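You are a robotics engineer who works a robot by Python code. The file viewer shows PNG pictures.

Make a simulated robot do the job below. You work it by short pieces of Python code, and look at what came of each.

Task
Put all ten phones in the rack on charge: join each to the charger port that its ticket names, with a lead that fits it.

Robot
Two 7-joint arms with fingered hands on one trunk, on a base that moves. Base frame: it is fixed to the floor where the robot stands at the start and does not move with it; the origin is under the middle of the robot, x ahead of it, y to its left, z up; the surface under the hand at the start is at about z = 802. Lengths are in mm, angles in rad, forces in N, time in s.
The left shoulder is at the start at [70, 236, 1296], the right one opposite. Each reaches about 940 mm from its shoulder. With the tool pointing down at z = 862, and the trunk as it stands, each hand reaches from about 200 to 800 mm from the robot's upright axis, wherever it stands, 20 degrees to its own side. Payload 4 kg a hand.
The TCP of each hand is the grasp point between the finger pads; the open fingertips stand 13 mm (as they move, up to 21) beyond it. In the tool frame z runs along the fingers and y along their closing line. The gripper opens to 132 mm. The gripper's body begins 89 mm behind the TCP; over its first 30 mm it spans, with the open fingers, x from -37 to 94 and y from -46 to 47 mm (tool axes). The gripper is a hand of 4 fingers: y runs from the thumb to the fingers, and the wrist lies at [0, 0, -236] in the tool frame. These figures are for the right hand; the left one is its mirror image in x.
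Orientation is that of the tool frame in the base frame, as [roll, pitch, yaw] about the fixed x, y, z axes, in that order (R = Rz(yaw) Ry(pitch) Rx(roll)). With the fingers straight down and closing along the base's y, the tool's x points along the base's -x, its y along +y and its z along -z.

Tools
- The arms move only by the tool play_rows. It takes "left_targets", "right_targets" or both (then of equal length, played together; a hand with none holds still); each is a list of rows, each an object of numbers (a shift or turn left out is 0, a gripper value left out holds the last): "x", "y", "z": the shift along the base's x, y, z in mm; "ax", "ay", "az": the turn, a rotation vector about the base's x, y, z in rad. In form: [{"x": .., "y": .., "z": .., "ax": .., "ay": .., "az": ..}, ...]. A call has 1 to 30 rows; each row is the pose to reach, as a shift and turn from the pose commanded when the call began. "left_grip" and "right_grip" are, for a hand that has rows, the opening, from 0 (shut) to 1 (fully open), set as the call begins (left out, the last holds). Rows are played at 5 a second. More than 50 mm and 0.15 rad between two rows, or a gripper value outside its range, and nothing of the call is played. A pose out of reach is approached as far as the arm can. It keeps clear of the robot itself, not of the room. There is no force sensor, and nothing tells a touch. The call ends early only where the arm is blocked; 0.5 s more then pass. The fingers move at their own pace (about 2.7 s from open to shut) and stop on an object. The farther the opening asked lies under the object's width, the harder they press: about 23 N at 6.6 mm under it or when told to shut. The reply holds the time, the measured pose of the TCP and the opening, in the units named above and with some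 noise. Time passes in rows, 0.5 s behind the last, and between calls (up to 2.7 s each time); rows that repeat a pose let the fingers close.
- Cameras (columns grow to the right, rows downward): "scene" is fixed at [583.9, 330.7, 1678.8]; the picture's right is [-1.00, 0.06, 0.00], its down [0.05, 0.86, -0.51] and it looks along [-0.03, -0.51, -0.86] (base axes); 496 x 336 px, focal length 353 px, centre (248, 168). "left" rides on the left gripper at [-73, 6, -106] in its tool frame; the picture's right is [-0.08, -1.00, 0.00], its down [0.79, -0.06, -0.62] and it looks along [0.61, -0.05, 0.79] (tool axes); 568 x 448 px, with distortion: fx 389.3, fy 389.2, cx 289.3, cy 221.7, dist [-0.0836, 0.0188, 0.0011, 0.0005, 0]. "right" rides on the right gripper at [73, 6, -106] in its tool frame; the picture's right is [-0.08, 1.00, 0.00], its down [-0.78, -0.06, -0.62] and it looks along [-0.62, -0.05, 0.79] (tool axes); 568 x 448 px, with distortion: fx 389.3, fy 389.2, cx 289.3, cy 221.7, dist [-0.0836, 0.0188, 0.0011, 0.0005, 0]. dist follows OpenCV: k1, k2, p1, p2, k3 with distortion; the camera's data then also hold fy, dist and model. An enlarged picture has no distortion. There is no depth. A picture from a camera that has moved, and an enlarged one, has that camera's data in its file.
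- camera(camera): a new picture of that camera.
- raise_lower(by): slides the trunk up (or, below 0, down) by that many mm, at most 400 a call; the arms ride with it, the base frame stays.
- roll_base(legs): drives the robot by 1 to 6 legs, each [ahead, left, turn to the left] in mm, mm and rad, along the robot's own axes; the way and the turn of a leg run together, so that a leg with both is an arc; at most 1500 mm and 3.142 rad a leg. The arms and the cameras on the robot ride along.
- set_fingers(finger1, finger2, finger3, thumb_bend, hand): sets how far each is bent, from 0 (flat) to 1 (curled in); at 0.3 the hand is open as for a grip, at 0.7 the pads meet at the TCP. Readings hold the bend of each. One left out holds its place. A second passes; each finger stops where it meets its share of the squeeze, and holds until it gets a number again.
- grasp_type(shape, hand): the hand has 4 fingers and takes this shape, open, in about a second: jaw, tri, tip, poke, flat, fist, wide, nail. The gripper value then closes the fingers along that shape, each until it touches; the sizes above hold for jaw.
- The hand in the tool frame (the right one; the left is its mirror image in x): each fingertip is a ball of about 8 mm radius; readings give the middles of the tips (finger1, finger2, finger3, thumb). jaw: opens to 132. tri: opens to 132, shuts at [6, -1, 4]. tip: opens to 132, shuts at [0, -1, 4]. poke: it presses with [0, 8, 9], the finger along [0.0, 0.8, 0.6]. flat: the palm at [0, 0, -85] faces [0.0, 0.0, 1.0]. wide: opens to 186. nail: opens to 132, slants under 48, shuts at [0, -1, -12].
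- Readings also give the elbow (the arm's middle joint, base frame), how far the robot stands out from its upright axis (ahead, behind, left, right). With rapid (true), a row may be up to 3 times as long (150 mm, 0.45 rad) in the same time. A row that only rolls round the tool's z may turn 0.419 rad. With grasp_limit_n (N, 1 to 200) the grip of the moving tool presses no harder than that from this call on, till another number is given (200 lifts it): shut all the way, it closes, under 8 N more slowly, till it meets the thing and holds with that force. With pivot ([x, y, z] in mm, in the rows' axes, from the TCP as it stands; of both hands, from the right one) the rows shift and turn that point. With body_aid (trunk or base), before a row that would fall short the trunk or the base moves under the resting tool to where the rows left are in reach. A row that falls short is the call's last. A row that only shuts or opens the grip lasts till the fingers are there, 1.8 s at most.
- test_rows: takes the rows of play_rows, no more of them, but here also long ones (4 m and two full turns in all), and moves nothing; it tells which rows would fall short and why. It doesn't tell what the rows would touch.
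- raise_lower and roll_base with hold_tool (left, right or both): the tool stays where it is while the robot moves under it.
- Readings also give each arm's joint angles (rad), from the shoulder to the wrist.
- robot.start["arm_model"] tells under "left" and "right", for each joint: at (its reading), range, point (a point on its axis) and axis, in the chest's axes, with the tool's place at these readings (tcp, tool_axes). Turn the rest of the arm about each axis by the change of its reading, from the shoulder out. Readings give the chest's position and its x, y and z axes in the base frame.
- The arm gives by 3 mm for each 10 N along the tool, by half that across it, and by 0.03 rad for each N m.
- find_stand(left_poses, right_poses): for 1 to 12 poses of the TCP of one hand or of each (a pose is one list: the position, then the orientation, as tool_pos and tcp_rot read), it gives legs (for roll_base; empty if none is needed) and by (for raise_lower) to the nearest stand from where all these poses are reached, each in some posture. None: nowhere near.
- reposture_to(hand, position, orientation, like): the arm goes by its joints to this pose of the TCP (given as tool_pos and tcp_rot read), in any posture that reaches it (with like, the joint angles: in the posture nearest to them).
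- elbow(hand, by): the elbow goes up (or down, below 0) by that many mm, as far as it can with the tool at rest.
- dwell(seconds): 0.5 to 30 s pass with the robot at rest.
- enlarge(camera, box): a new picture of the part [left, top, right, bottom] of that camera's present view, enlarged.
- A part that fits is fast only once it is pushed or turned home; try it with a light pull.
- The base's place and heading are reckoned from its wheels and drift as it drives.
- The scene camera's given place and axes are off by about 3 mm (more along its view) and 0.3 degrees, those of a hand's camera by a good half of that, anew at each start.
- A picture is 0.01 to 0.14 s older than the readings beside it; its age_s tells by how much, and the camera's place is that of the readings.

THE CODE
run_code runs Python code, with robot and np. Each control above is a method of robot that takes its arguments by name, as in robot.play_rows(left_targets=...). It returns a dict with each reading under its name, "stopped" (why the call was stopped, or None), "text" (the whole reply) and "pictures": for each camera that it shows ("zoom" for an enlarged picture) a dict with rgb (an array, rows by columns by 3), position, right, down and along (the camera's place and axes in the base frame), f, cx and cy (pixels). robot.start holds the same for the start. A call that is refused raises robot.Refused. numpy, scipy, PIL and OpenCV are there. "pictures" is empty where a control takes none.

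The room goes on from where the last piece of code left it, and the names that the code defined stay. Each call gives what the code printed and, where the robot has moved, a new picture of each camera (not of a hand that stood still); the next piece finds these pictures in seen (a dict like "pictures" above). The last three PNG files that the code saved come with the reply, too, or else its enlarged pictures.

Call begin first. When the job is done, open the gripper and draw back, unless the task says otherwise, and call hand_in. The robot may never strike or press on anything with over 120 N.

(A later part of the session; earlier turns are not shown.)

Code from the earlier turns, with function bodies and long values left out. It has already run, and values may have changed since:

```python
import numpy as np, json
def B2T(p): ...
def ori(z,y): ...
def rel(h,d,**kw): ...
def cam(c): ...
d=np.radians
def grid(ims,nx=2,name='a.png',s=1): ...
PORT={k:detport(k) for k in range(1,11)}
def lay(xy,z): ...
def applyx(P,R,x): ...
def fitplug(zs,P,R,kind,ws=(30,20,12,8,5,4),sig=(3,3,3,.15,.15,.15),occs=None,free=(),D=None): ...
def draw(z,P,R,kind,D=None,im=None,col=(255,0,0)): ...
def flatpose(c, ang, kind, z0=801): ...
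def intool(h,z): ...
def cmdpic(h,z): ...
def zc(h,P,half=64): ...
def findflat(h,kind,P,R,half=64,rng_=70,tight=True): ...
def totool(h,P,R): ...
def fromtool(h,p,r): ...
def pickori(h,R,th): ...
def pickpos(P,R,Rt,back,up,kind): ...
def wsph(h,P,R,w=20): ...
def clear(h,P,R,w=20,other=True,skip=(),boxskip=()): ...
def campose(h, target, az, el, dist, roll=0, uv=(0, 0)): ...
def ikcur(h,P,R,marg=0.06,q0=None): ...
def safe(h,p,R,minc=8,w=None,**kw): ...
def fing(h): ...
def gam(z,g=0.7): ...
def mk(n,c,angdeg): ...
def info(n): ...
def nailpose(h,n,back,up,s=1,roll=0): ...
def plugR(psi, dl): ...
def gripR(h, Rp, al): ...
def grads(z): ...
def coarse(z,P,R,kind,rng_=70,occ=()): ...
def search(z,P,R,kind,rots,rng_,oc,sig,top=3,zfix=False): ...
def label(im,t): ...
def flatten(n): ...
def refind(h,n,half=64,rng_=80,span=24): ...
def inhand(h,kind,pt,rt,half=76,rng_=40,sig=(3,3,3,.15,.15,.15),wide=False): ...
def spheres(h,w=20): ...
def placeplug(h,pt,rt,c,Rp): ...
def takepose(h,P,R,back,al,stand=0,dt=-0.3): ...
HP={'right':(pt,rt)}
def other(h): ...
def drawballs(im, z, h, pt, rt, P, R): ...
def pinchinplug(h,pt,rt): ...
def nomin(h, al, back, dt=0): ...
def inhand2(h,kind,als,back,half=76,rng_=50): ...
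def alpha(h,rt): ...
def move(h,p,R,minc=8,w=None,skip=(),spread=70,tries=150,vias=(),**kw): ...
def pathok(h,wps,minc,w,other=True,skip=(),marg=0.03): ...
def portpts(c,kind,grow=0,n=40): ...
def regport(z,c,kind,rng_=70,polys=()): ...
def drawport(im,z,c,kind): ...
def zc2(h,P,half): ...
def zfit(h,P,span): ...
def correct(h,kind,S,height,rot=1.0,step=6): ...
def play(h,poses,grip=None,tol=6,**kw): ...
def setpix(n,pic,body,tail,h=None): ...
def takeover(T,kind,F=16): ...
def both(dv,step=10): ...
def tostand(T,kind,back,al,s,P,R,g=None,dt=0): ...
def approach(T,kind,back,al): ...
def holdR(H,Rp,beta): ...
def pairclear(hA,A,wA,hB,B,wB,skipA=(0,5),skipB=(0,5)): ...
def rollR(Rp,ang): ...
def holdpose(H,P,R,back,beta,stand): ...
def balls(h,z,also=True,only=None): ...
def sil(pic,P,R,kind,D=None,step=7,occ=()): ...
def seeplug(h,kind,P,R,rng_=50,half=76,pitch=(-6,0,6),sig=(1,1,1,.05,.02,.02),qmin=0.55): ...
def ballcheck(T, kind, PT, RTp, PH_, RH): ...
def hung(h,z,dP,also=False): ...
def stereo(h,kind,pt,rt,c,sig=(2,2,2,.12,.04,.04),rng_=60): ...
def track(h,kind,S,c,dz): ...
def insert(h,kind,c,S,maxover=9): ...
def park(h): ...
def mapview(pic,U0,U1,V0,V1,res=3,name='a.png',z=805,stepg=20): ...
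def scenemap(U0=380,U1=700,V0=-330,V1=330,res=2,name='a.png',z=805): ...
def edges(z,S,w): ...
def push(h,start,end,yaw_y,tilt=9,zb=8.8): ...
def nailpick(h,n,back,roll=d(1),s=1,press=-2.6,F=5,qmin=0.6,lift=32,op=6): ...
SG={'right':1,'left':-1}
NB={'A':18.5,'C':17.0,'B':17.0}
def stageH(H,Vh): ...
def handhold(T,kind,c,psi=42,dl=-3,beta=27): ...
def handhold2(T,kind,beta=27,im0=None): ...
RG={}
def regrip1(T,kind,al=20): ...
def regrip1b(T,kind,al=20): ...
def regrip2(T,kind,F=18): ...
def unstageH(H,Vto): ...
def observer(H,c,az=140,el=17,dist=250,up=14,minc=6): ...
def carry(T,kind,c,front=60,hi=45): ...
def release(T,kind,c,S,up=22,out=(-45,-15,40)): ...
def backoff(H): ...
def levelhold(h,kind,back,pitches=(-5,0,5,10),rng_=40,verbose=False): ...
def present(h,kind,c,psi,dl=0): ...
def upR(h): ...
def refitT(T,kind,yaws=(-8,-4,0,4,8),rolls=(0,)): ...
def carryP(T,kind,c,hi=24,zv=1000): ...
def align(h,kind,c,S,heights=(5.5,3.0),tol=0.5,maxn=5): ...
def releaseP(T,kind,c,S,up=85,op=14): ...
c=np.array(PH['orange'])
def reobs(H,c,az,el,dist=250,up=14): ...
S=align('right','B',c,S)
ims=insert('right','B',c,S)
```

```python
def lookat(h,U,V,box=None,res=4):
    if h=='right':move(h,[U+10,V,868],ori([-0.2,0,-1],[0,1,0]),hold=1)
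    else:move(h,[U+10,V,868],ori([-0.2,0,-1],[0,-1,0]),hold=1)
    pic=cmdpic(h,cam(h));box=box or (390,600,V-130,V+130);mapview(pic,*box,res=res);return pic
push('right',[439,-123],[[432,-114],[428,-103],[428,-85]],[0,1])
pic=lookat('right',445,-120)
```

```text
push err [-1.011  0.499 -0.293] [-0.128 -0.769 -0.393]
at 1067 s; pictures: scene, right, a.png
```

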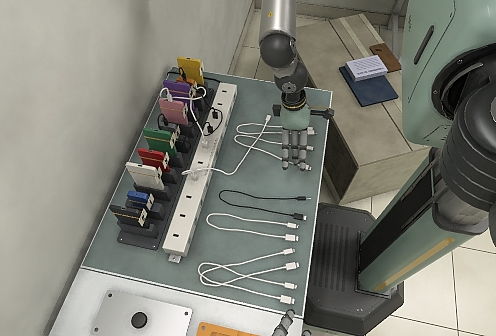

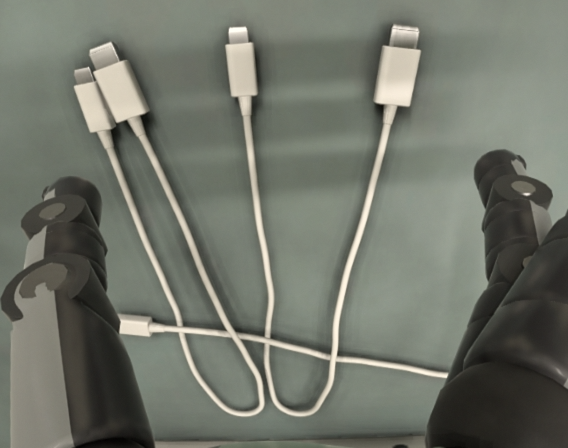

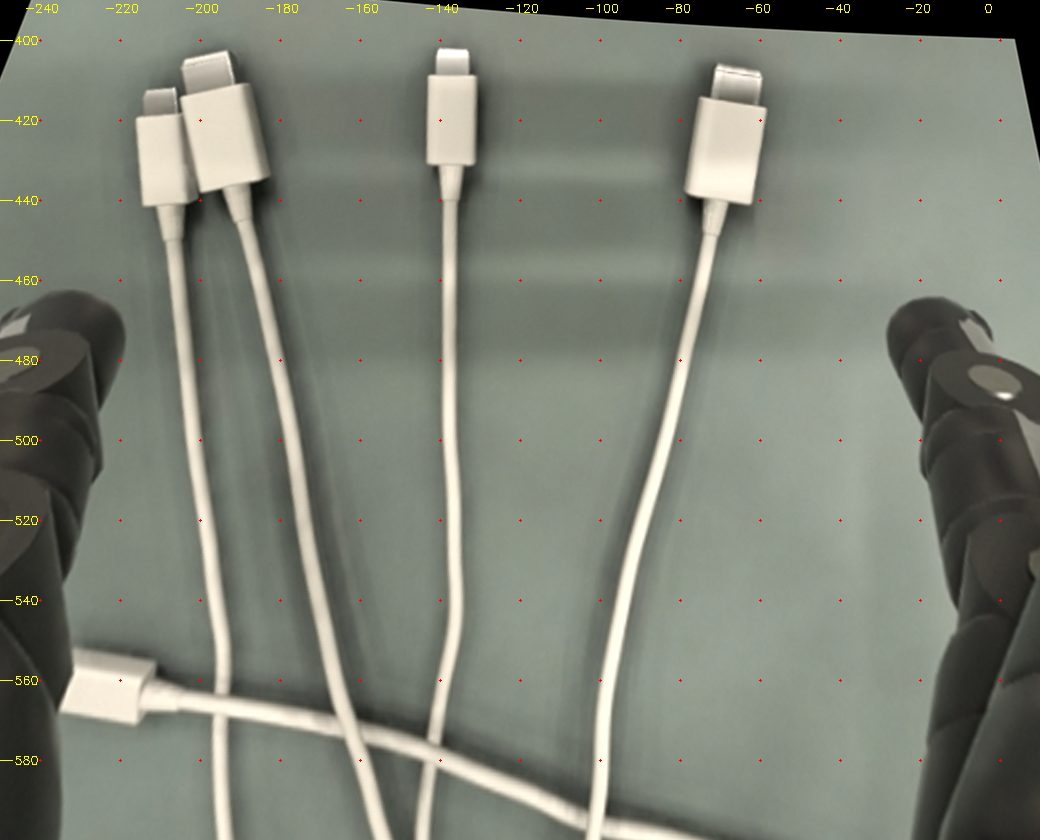

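```python
mk('4A',(427,-68.5),171)
grid(nailpick('right','4A',NB['A']),name='b.png')
grid(handhold('right','A',[520,-110,945]))
```

```text
4A c=[427.251 -69.246 805.813] ang=171.0 q 0.87
4A c=[427.277 -69.073 805.754] ang=171.0 q 0.82
press [-0.158  0.195  2.488]
f[0.2, 13.9, -11.3] t[-0.2, -16.0, -12.9] s[-23.1, 92.9, -5.0] w11.9 b[0.01, 0.72, 0.12, 0.55]
f[0.2, 13.9, -11.3] t[-0.4, -17.3, -13.2] s[-22.9, 82.9, 2.2] w11.4 b[0.22, 0.72, 0.22, 0.55]
level [18.035 -0.69  -4.81 ] a [1.    0.003 0.027] w [ 0.001 -0.998  0.063] q [0.52 0.64 0.64]
[array([-14.992,   5.077, -17.96 ]), array([ 16.027,   8.915, -18.703])]
level [18.583 -0.503 -5.454] a [ 1.    -0.004 -0.026] w [-0.003 -0.999  0.039] q [0.61 0.64 0.57]
see left shift(w,t,a) [-0.249 -1.177 -0.658] turn [0.4 0.3 0.6] depth 0.1 q 0.76 pinch [-9.595  1.378 15.367]
see left shift(w,t,a) [-0.268  0.707 -0.572] turn [-0.6  0.3  0.1] depth 0.1 q 0.61 pinch [ 0.055 -0.954 -5.066]
at 1092 s; pictures: scene, right, left, b.png, a.png
```

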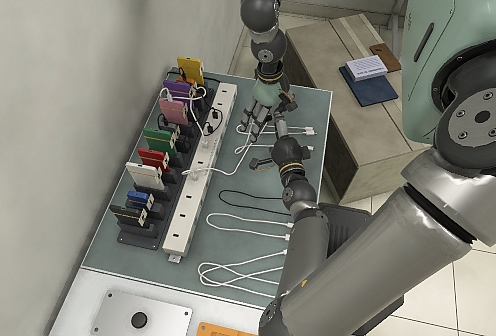

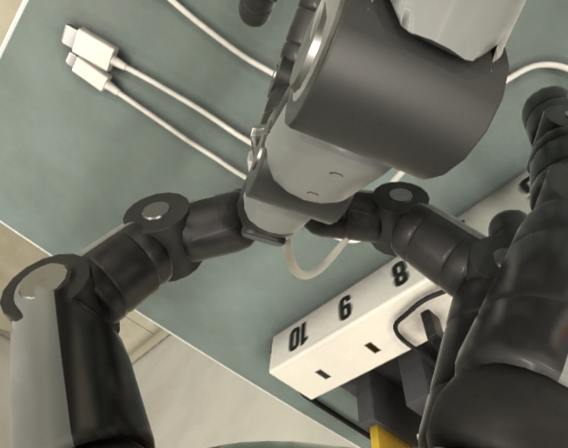

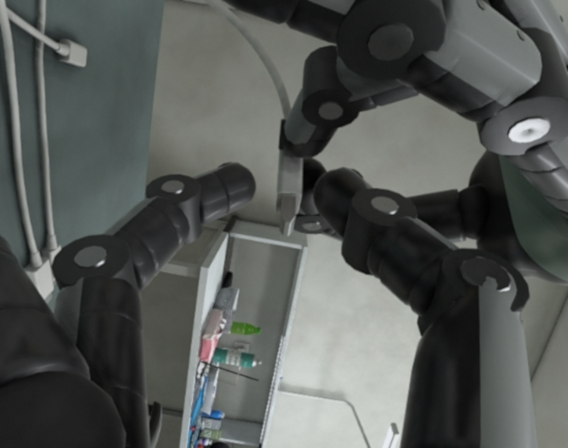

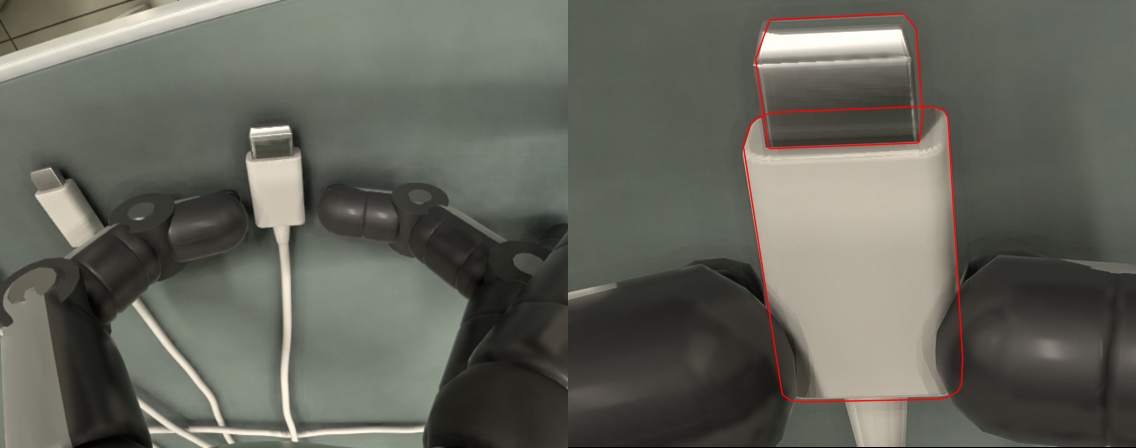

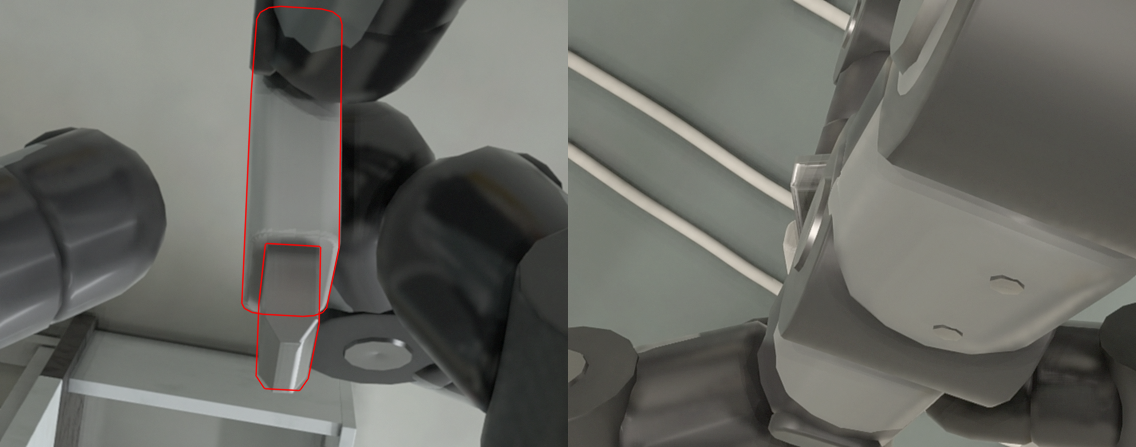

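```python
def regrip(T,kind,al=20):
    a=regrip1(T,kind,al)
    if RG['score']<0.6 or abs(RG['e'][1])>0.8 or np.abs(RG['e']).max()>1.4:grid(a);raise RuntimeError('check pinch')
    b=regrip2(T,kind);return a+b[1:]+[refitT(T,kind,yaws=(-4,0,4))]
grid(regrip('right','A',20))
```

```text
H f[0.1, 9.0, 4.6] t[-0.5, -11.2, 2.7] s[22.4, 86.1, 1.5] w3.6 b[0.17, 0.7, 0.19, 0.68]
H sees 0.41 [0.424 0.603 0.791] [-0.4 -0.  -0.3]
T sees 0.85 [0.666 1.75  2.646] [ 0.1 -0.9  0. ]
see right shift(w,t,a) [ 0.466 -0.783  0.143] turn [-0.1 -0.2  0.1] depth 0.7 q 0.94 pinch [ -0.475   0.475 -17.029]
ballcheck (score,along ray,t) [[0.94, -0.2, 0.82], [0.56, -2.4, 2.95]]
  off [ 0.545 -0.981  0.252]
see right shift(w,t,a) [-0.183  0.205 -0.312] turn [ 0. -0. -0.] depth -0.4 q 0.97 pinch [  1.091  -0.463 -16.393]
ballcheck (score,along ray,t) [[0.9, 0.4, -0.69], [0.57, -3.6, 2.89]]
  off [-0.2    0.531 -0.545]
T f[-0.4, 11.8, 4.5] t[0.1, -15.7, 2.9] s[-22.8, 80.9, 2.4] w12.7 b[0.21, 0.68, 0.23, 0.66]
see left shift(w,t,a) [ 0.313 -0.199  0.643] turn [1.7 0.1 0.2] depth -0.1 q 0.68 pinch [-14.401   1.501  21.422]
see right shift(w,t,a) [ 0.491 -0.506 -0.568] turn [0.5 1.  0.3] depth 0.0 q 0.71 pinch [  1.439  -0.153 -15.879]
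alpha 17.855717777145095
refit [0.87 0.72 0.78] [ 1.5 -0.5 -0.7] pinch [  1.368  -0.446 -15.896] alpha 16.4
at 1117 s; pictures: scene, right, left, a.png
```

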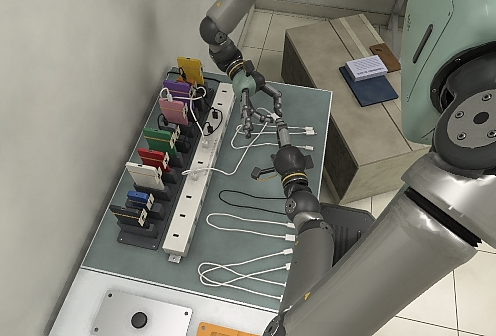

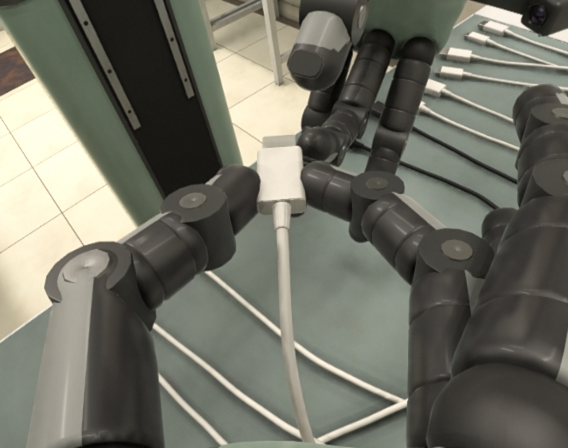

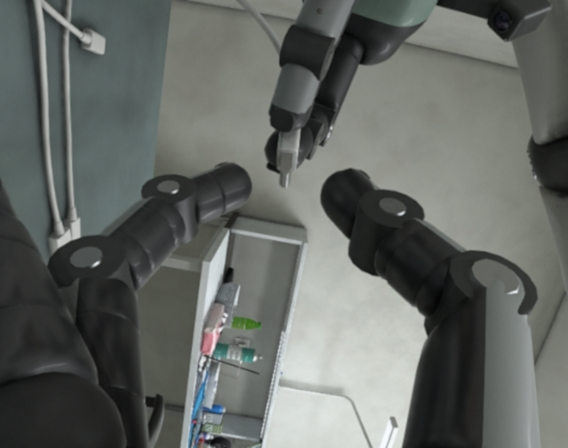

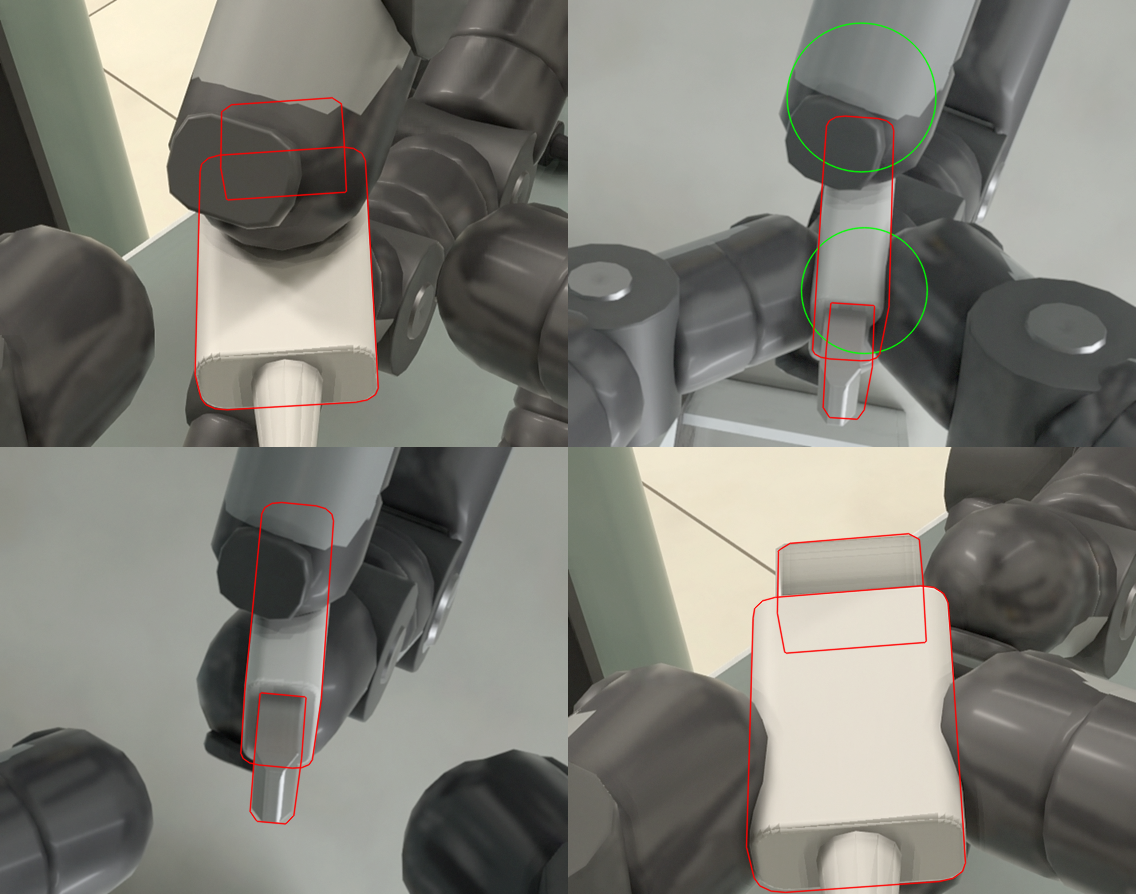

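```python
c=np.array(PORT[9]);unstageH('left',c[1]);carry('right','A',c);observer('left',c,az=145)
S=stereo('right','A',*HP['right'],c);grid(S['ims'])
```

```text
clear (np.float64(16.5), 't_yellow', 7)
tip-port [ 0.252 -3.777  9.27 ] turn(U,V,Z) [3.1 2.9 1.8] q 0.81 [0.75 0.68 0.51 1.  ] [0.11, 0.11]
at 1137 s; pictures: scene, right, left, a.png
```

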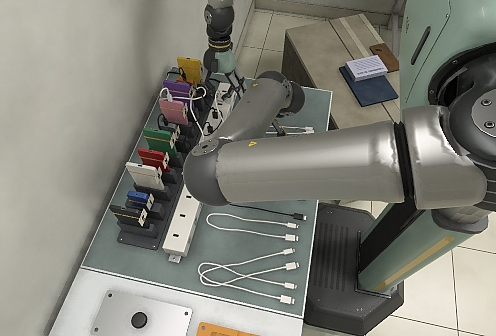

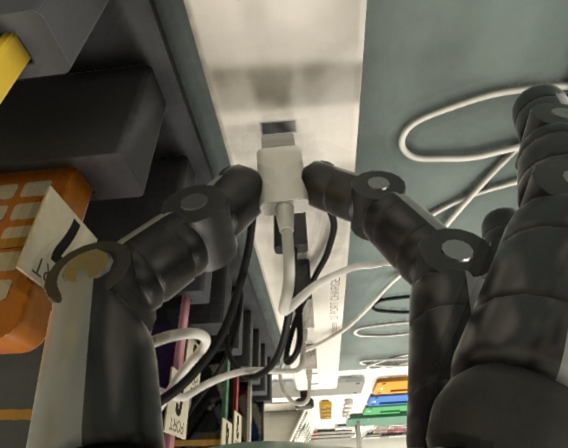

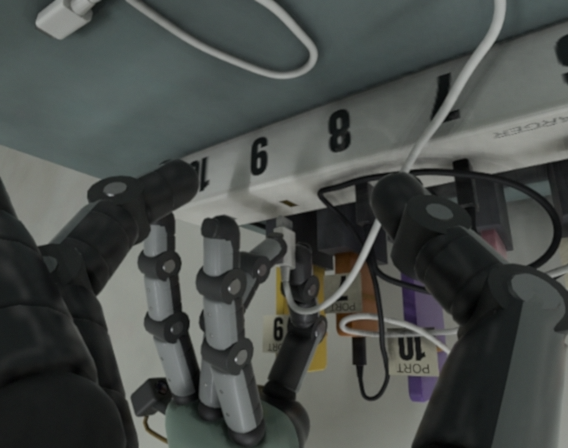

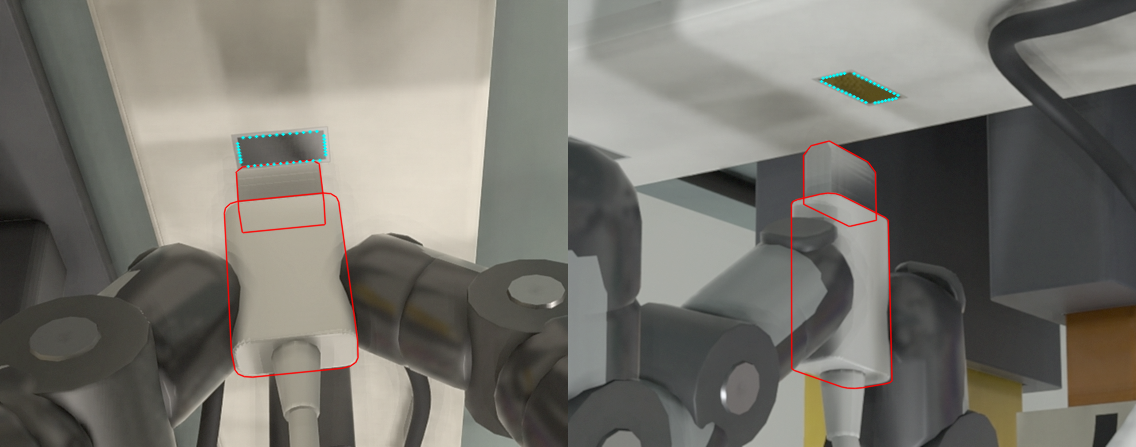

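```python
S=align('right','A',c,S);ims=insert('right','A',c,S);grid(S['ims']+[ims[0],ims[-1]])
```

```text
tip-port [-0.44   1.14   6.281] turn(U,V,Z) [-0.3  0.2  0.3] q 0.78 [0.8  0.95 0.85 1.  ] [0.1, 0.1]
tip-port [0.264 0.382 2.069] turn(U,V,Z) [-0.1 -0.1  0.6] q 0.82 [0.78 0.63 0.82 0.71] [0.09, 0.09]
gap [0.018 0.036 8.109] tilt [0.1 0. ] q 0.67 give [-1.331 -0.391 -0.11 ] 12.8
gap [0.016 0.036 6.632] tilt [-0.   0.5] q 0.67 give [-1.623  0.669  1.39 ] 12.9
gap [0.068 0.189 5.679] tilt [-0.4 -0.6] q 0.61 give [-1.008  0.32   1.59 ] 13.0
gap [0.116 0.334 4.905] tilt [-0.4 -1.9] q 0.61 give [-0.323  0.094  4.29 ] 13.3
gap [0.09  0.277 3.659] tilt [-0.3 -1.8] q 0.54 give [-0.22   1.281  3.89 ] 13.9
gap [0.041 0.142 0.162] tilt [-0.  -0.3] q 0.58 give [-1.201  1.099  3.19 ] 13.9
gap [ 0.01   0.035 -0.106] tilt [0.  0.4] q 0.63 give [-1.244  0.88   4.69 ] 14.0
cmd gap -7.3999999999999995 lat [ 0.    -0.833]
at 1145 s; pictures: scene, right, a.png
```

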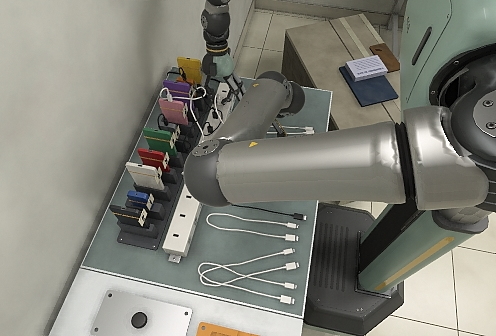

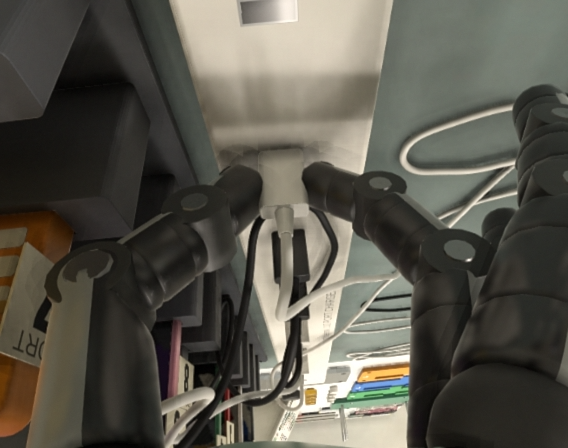

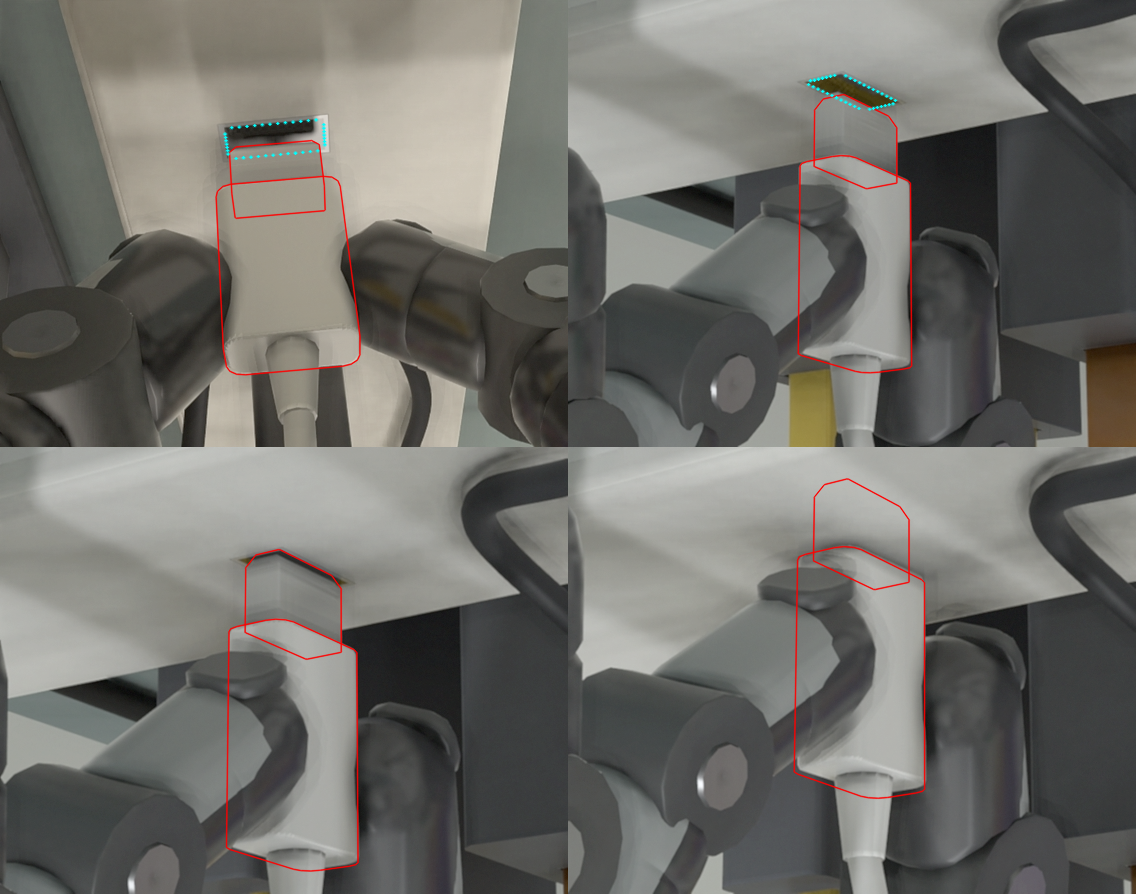

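```python
ims=release('right','A',c,S);backoff('left');grid(ims,name='b.png')
park('left')
move('right',[560,-330,990],ori([0,0.3,-1],[-1,0.4,0]))
_=scenemap(380,800,-330,170,res=2.4)
```

```text
at 1160 s; pictures: scene, right, left, b.png, a.png
```

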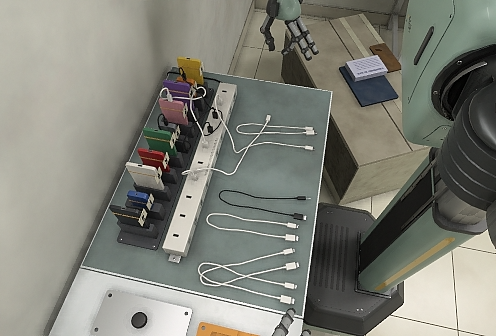

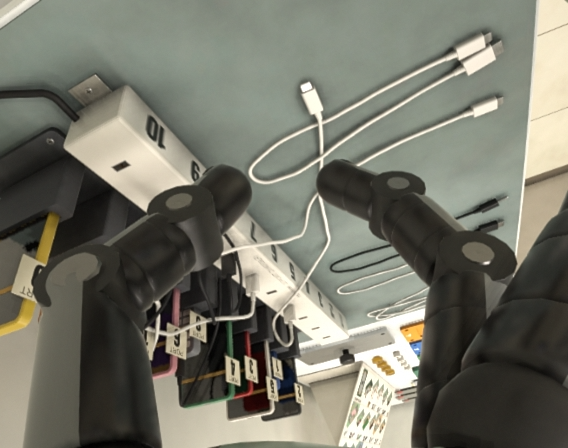

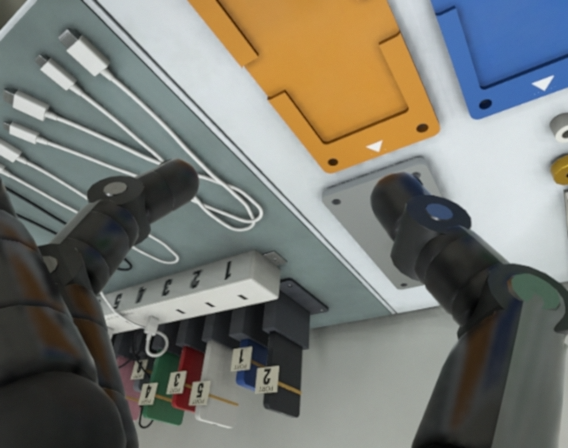

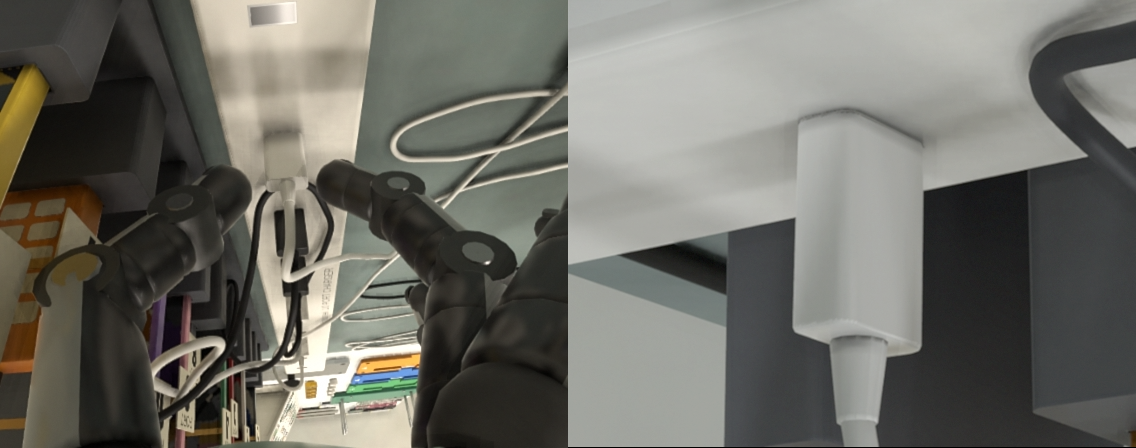

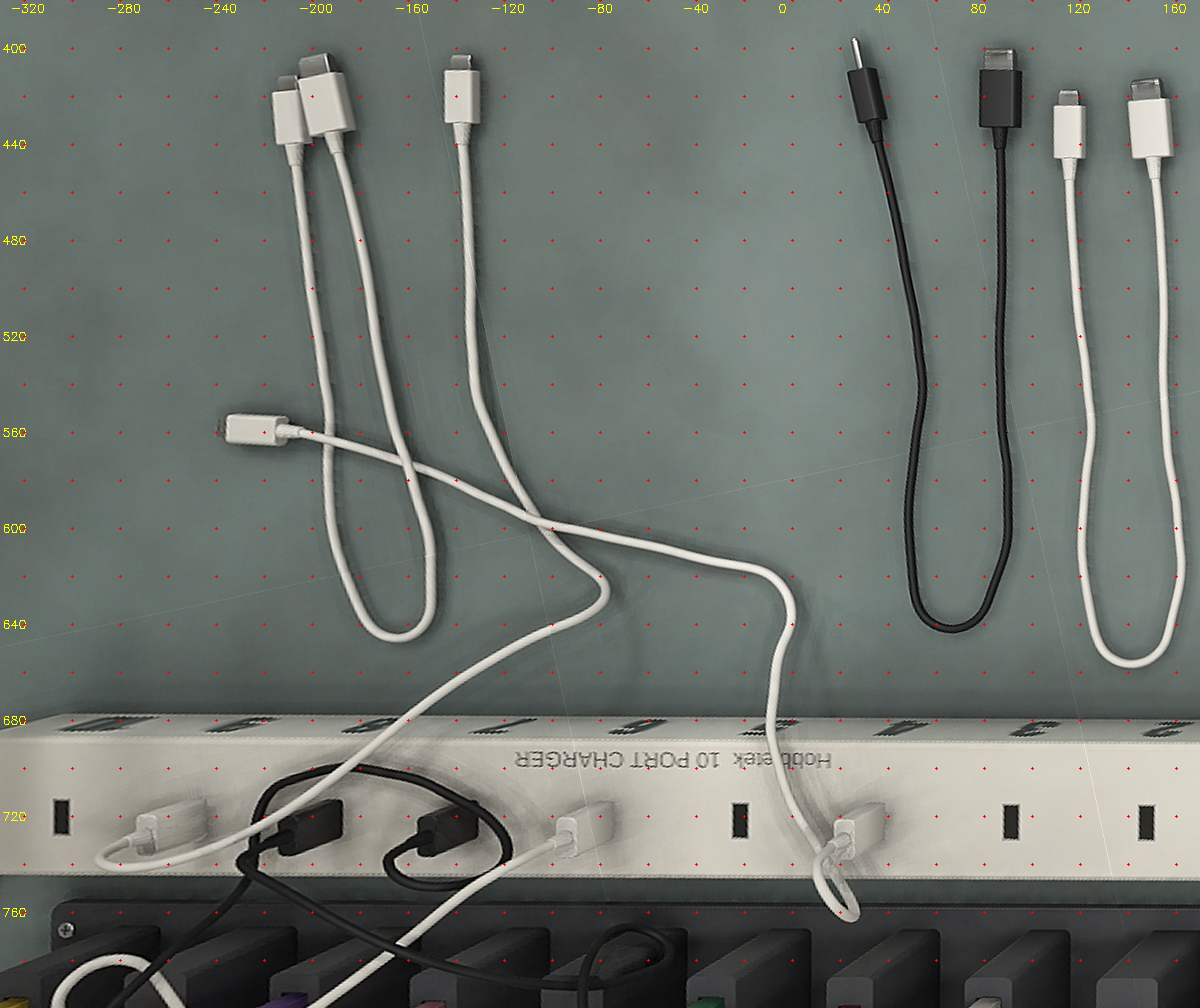

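```python
push('right',[454,-196.5],[[450,-204],[445,-211],[438,-218],[434,-229],[434,-243]],[0,1])
pic=lookat('right',445,-195)
```

```text
push err [-0.516 -1.082  0.307] [-0.678 -0.38  -0.293]
at 1172 s; pictures: scene, right, a.png
```

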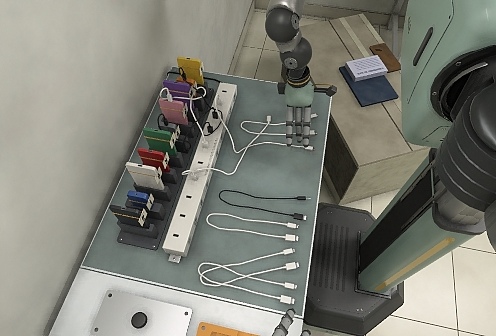

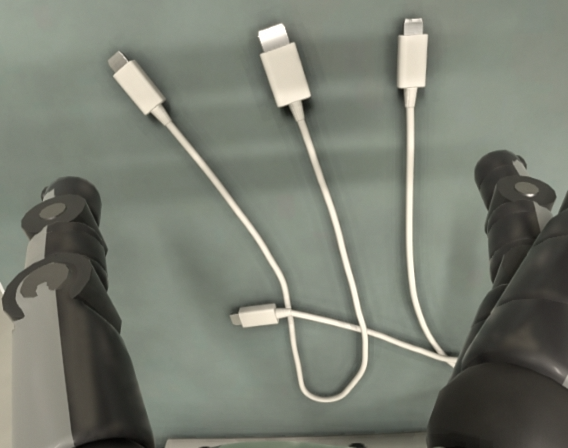

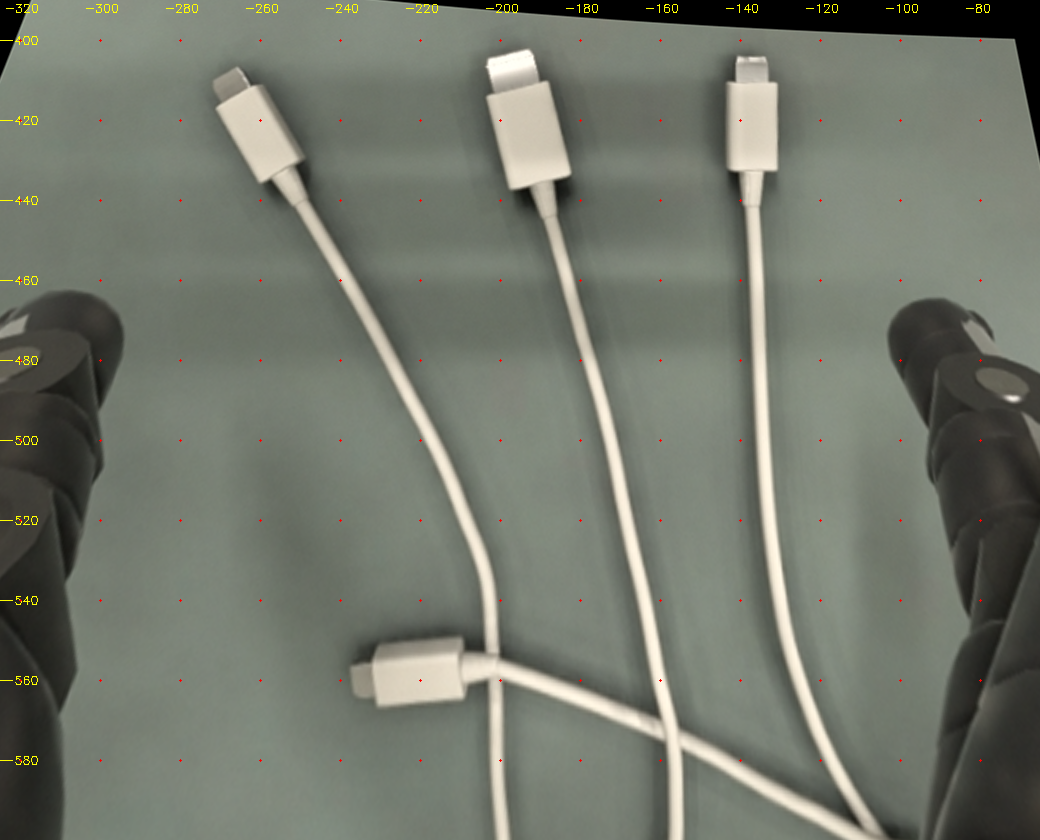

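```python
mk('3A',(422,-193.5),194)
grid(nailpick('right','3A',NB['A']),name='b.png')
grid(handhold('right','A',[530,-150,945]))
```

```text
3A c=[ 423.349 -192.56   805.039] ang=194.3 q 0.80
3A c=[ 423.661 -193.125  805.367] ang=194.1 q 0.83
press [-2.125  0.266  0.688]
f[0.3, 12.0, -10.5] t[-0.5, -17.7, -12.8] s[-22.5, 95.2, -6.3] w12.1 b[0.08, 0.73, 0.08, 0.55]
f[0.3, 12.0, -10.5] t[-0.5, -17.7, -12.8] s[-22.8, 89.0, -1.8] w12.1 b[0.12, 0.73, 0.14, 0.55]
level [18.229 -1.047 -5.707] a [1.    0.002 0.004] w [ 0.002 -0.999  0.038] q [0.66 0.6  0.63]
[array([-13.25 ,   4.224, -17.923]), array([ 16.341,   7.642, -18.788])]
level [18.464 -0.466 -5.132] a [ 1.    -0.003  0.003] w [-0.003 -0.998  0.067] q [0.75 0.66 0.75]
see left shift(w,t,a) [0.463 0.358 0.325] turn [-0.9  0.4  0.5] depth 0.2 q 0.80 pinch [-10.041  -0.145  14.185]
see left shift(w,t,a) [-0.192 -0.266 -0.565] turn [-0.3  0.1  0.1] depth 0.1 q 0.64 pinch [ 0.031  0.796 -5.304]
at 1197 s; pictures: scene, right, left, b.png, a.png
```

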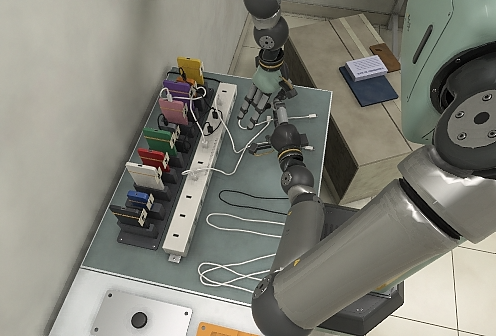

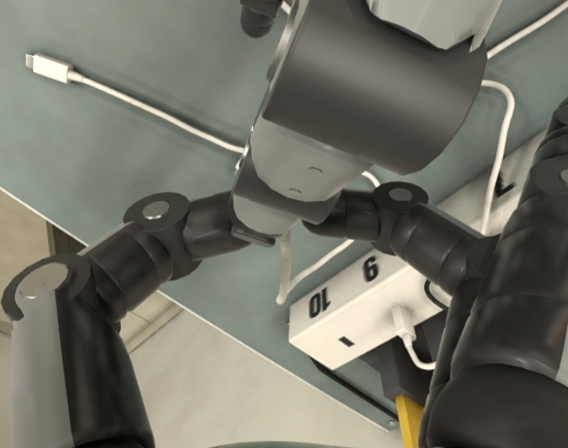

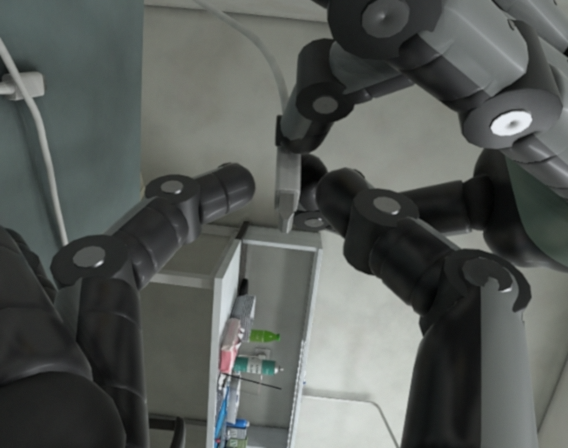

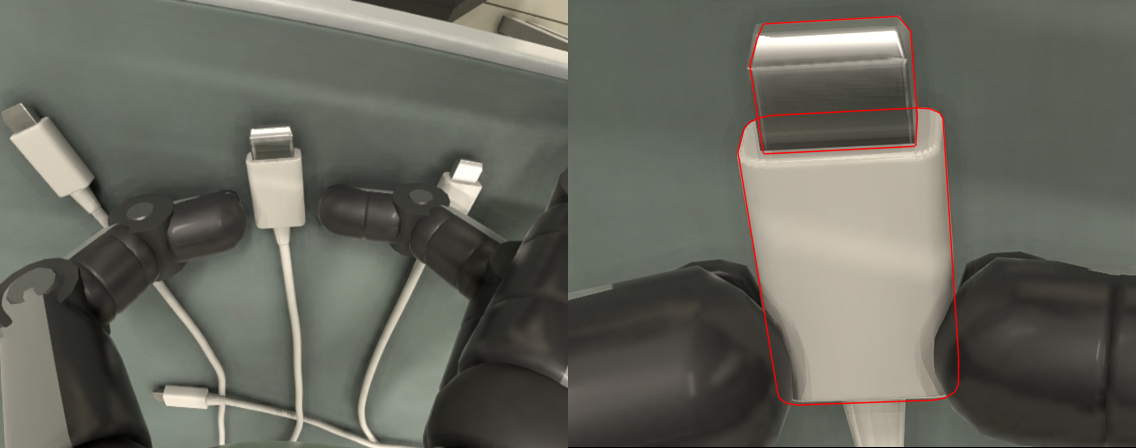

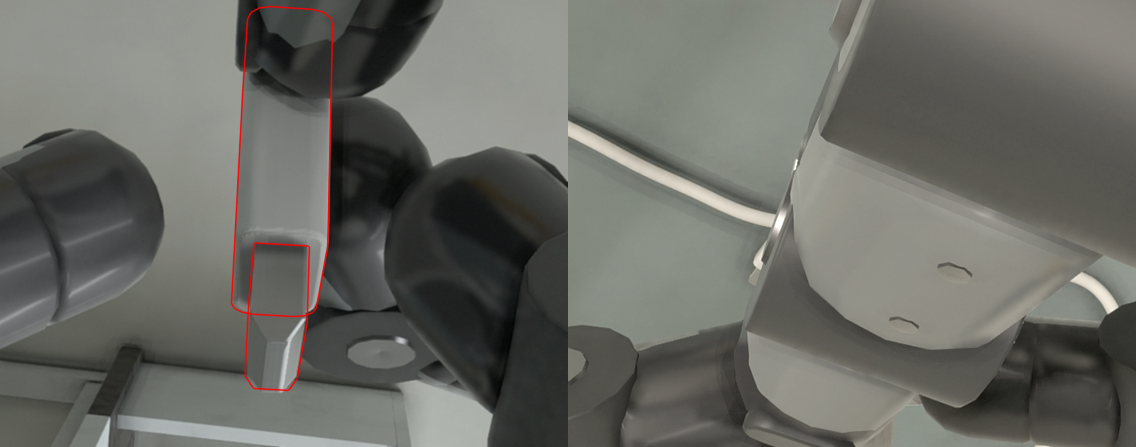

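```python
grid(regrip('right','A',20),name='b.png',s=0.7)
c=np.array(PORT[10]);unstageH('left',c[1]);carry('right','A',c);observer('left',c,az=145)
S=stereo('right','A',*HP['right'],c);grid(S['ims'])
```

```text
H f[-0.3, 9.5, 4.9] t[0.1, -10.8, 3.0] s[23.2, 82.0, 1.8] w4.3 b[0.23, 0.7, 0.22, 0.69]
H sees 0.67 [ 0.058 -0.823  0.474] [ 2.2  0.3 -1. ]
T sees 0.96 [0.061 0.487 0.166] [ 0.1 -1.2  0.1]
see right shift(w,t,a) [-0.345  0.666  0.158] turn [ 0.1 -0.2 -0. ] depth -0.4 q 0.96 pinch [  0.475  -1.055 -16.257]
ballcheck (score,along ray,t) [[1.16, 1.4, -2.02], [0.69, -3.6, 2.42]]
  off [-0.327  1.832 -0.669]
see right shift(w,t,a) [-0.491 -0.735  0.432] turn [-0.  -0.1 -0. ] depth 0.8 q 0.98 pinch [  0.692   0.393 -16.531]
ballcheck (score,along ray,t) [[1.16, 0.4, 0.24], [0.69, -1.8, 2.43]]
  off [-0.488 -0.422  0.196]
T f[0.1, 13.7, 5.5] t[0.2, -15.5, 2.8] s[-22.8, 80.1, 2.8] w10.6 b[0.26, 0.67, 0.24, 0.66]
see left shift(w,t,a) [-0.459  0.229 -1.237] turn [-1.5  0.1  0.2] depth 0.3 q 0.66 pinch [-13.461   1.293  22.691]
see right shift(w,t,a) [ 0.318 -1.118 -0.768] turn [1.5 2.4 0.6] depth 0.4 q 0.66 pinch [  1.284   1.28  -15.911]
alpha 19.92530514115528
refit [0.75 0.74 0.63] [0.2 0.2 0.6] pinch [  1.316   1.235 -15.878] alpha 19.7
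clear (np.float64(2.2), 't_yellow', 7)
tip-port [-0.421 -1.554  9.174] turn(U,V,Z) [ 0.1 -0.2  0.6] q 0.69 [0.73 0.95 0.77 1.  ] [0.1, 0.1]
at 1243 s; pictures: scene, right, left, b.png, a.png
```

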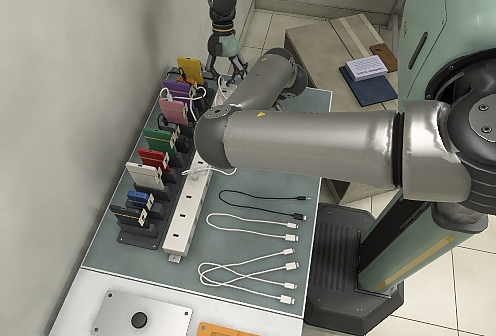

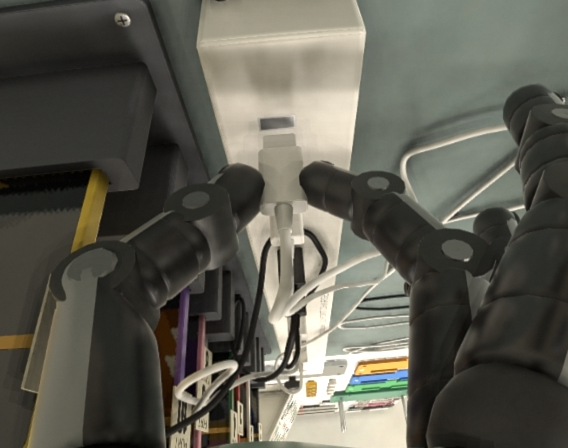

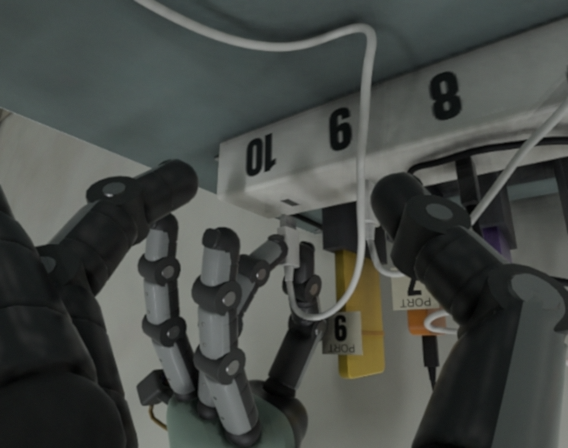

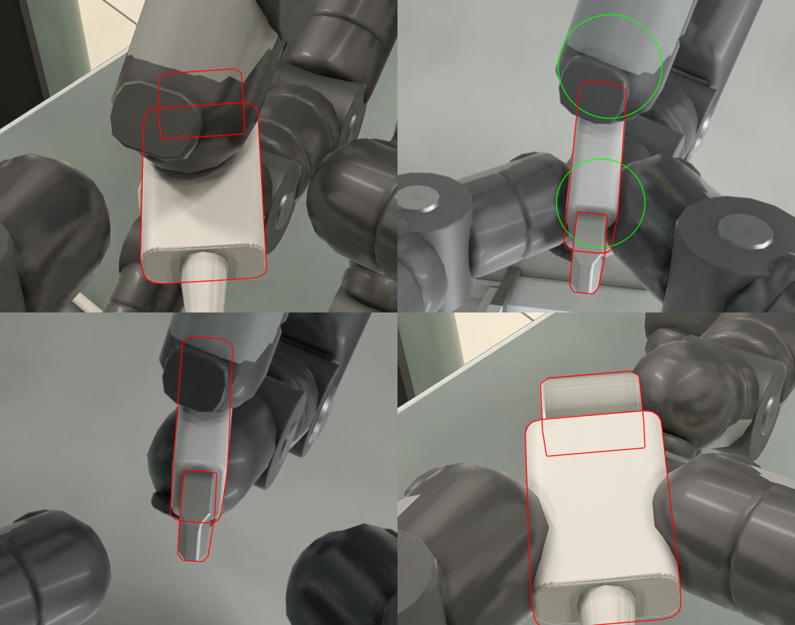

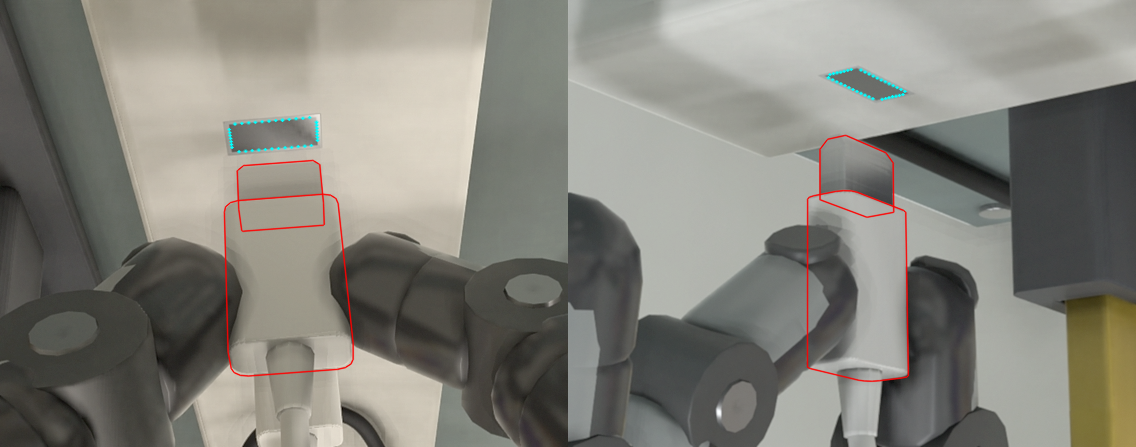

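```python
S=align('right','A',c,S);ims=insert('right','A',c,S);grid(S['ims']+[ims[0],ims[-1]])
```

```text
tip-port [ 0.102 -0.65   4.936] turn(U,V,Z) [ 0.1 -0.  -0.1] q 0.72 [0.74 0.68 0.63 1.  ] [0.01, 0.01]
tip-port [0.446 0.299 3.406] turn(U,V,Z) [-0.  -0.3 -0.1] q 0.72 [0.64 0.63 0.71 0.89] [0.01, 0.01]
gap [0.028 0.027 7.903] tilt [-0.3  0.1] q 0.81 give [-1.517 -0.146  0.705] 10.6
gap [ 0.02  -0.003  6.567] tilt [-0.3  0.3] q 0.80 give [-0.451 -2.134  1.905] 10.6
gap [0.046 0.074 5.655] tilt [-0.1  0.1] q 0.74 give [-0.393 -0.458  1.905] 10.7
gap [0.078 0.19  4.789] tilt [-0.1 -0.9] q 0.72 give [-0.384 -0.871  5.505] 10.8
gap [0.039 0.07  1.96 ] tilt [-0.2 -0.4] q 0.68 give [0.411 0.581 3.405] 10.8
gap [ 0.027  0.09  -0.012] tilt [ 0.  -0.3] q 0.91 give [0.079 0.282 3.805] 10.8
gap [ 0.029  0.105 -0.473] tilt [ 0.3 -0.6] q 0.87 give [-0.386  0.465  4.705] 10.8
cmd gap -6.699999999999999 lat [ 0.    -0.196]
at 1250 s; pictures: scene, right, a.png
```

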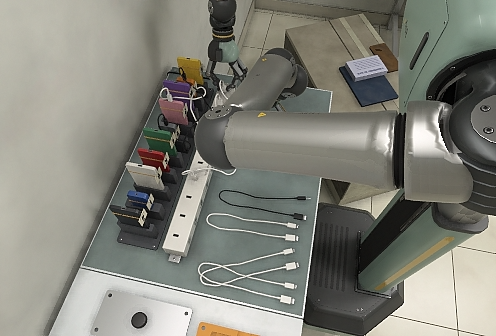

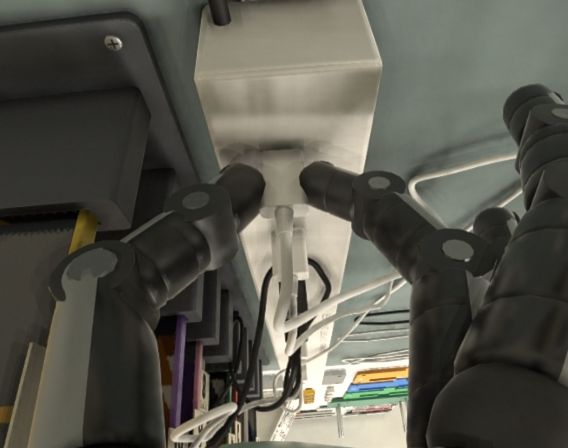

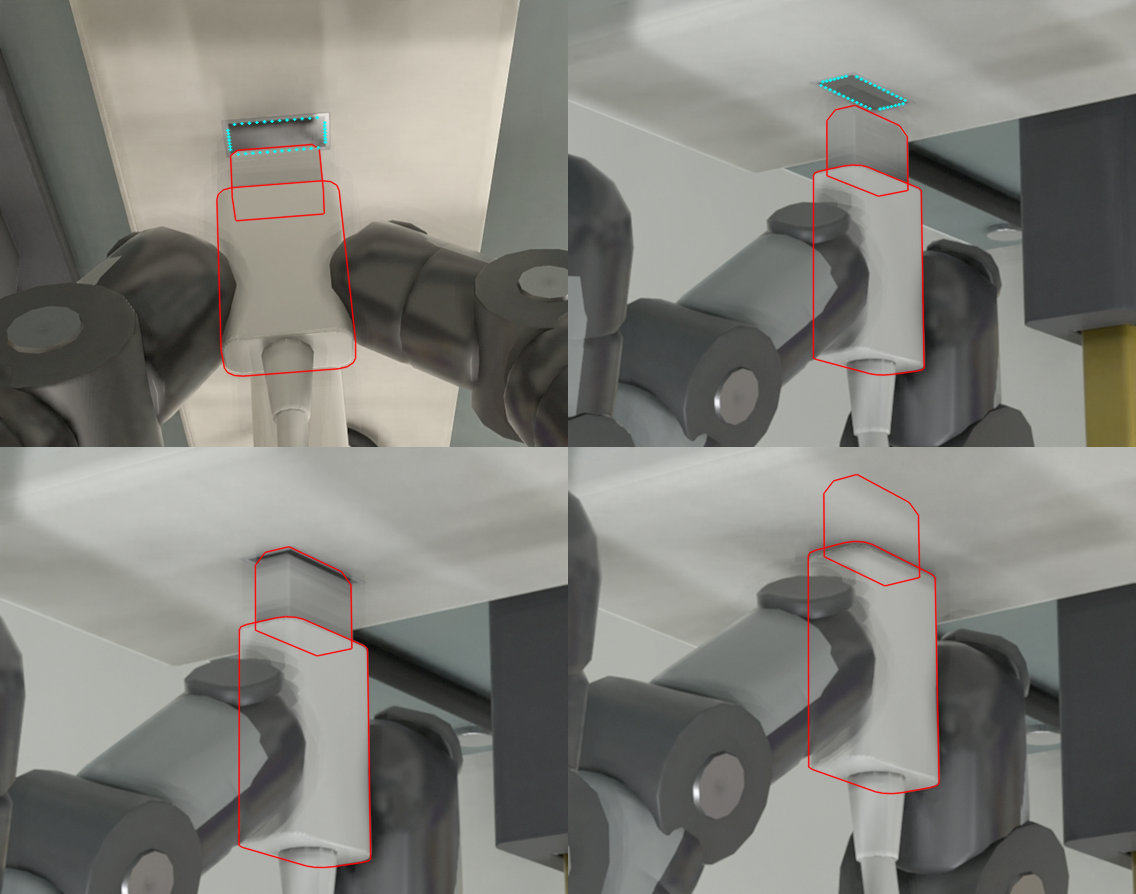

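```python
ims=release('right','A',c,S);backoff('left');grid(ims,name='b.png')
park('left')
move('right',[560,-330,990],ori([0,0.3,-1],[-1,0.4,0]))
_=scenemap(380,800,-330,170,res=2.4)
```

```text
at 1265 s; pictures: scene, right, left, b.png, a.png
```

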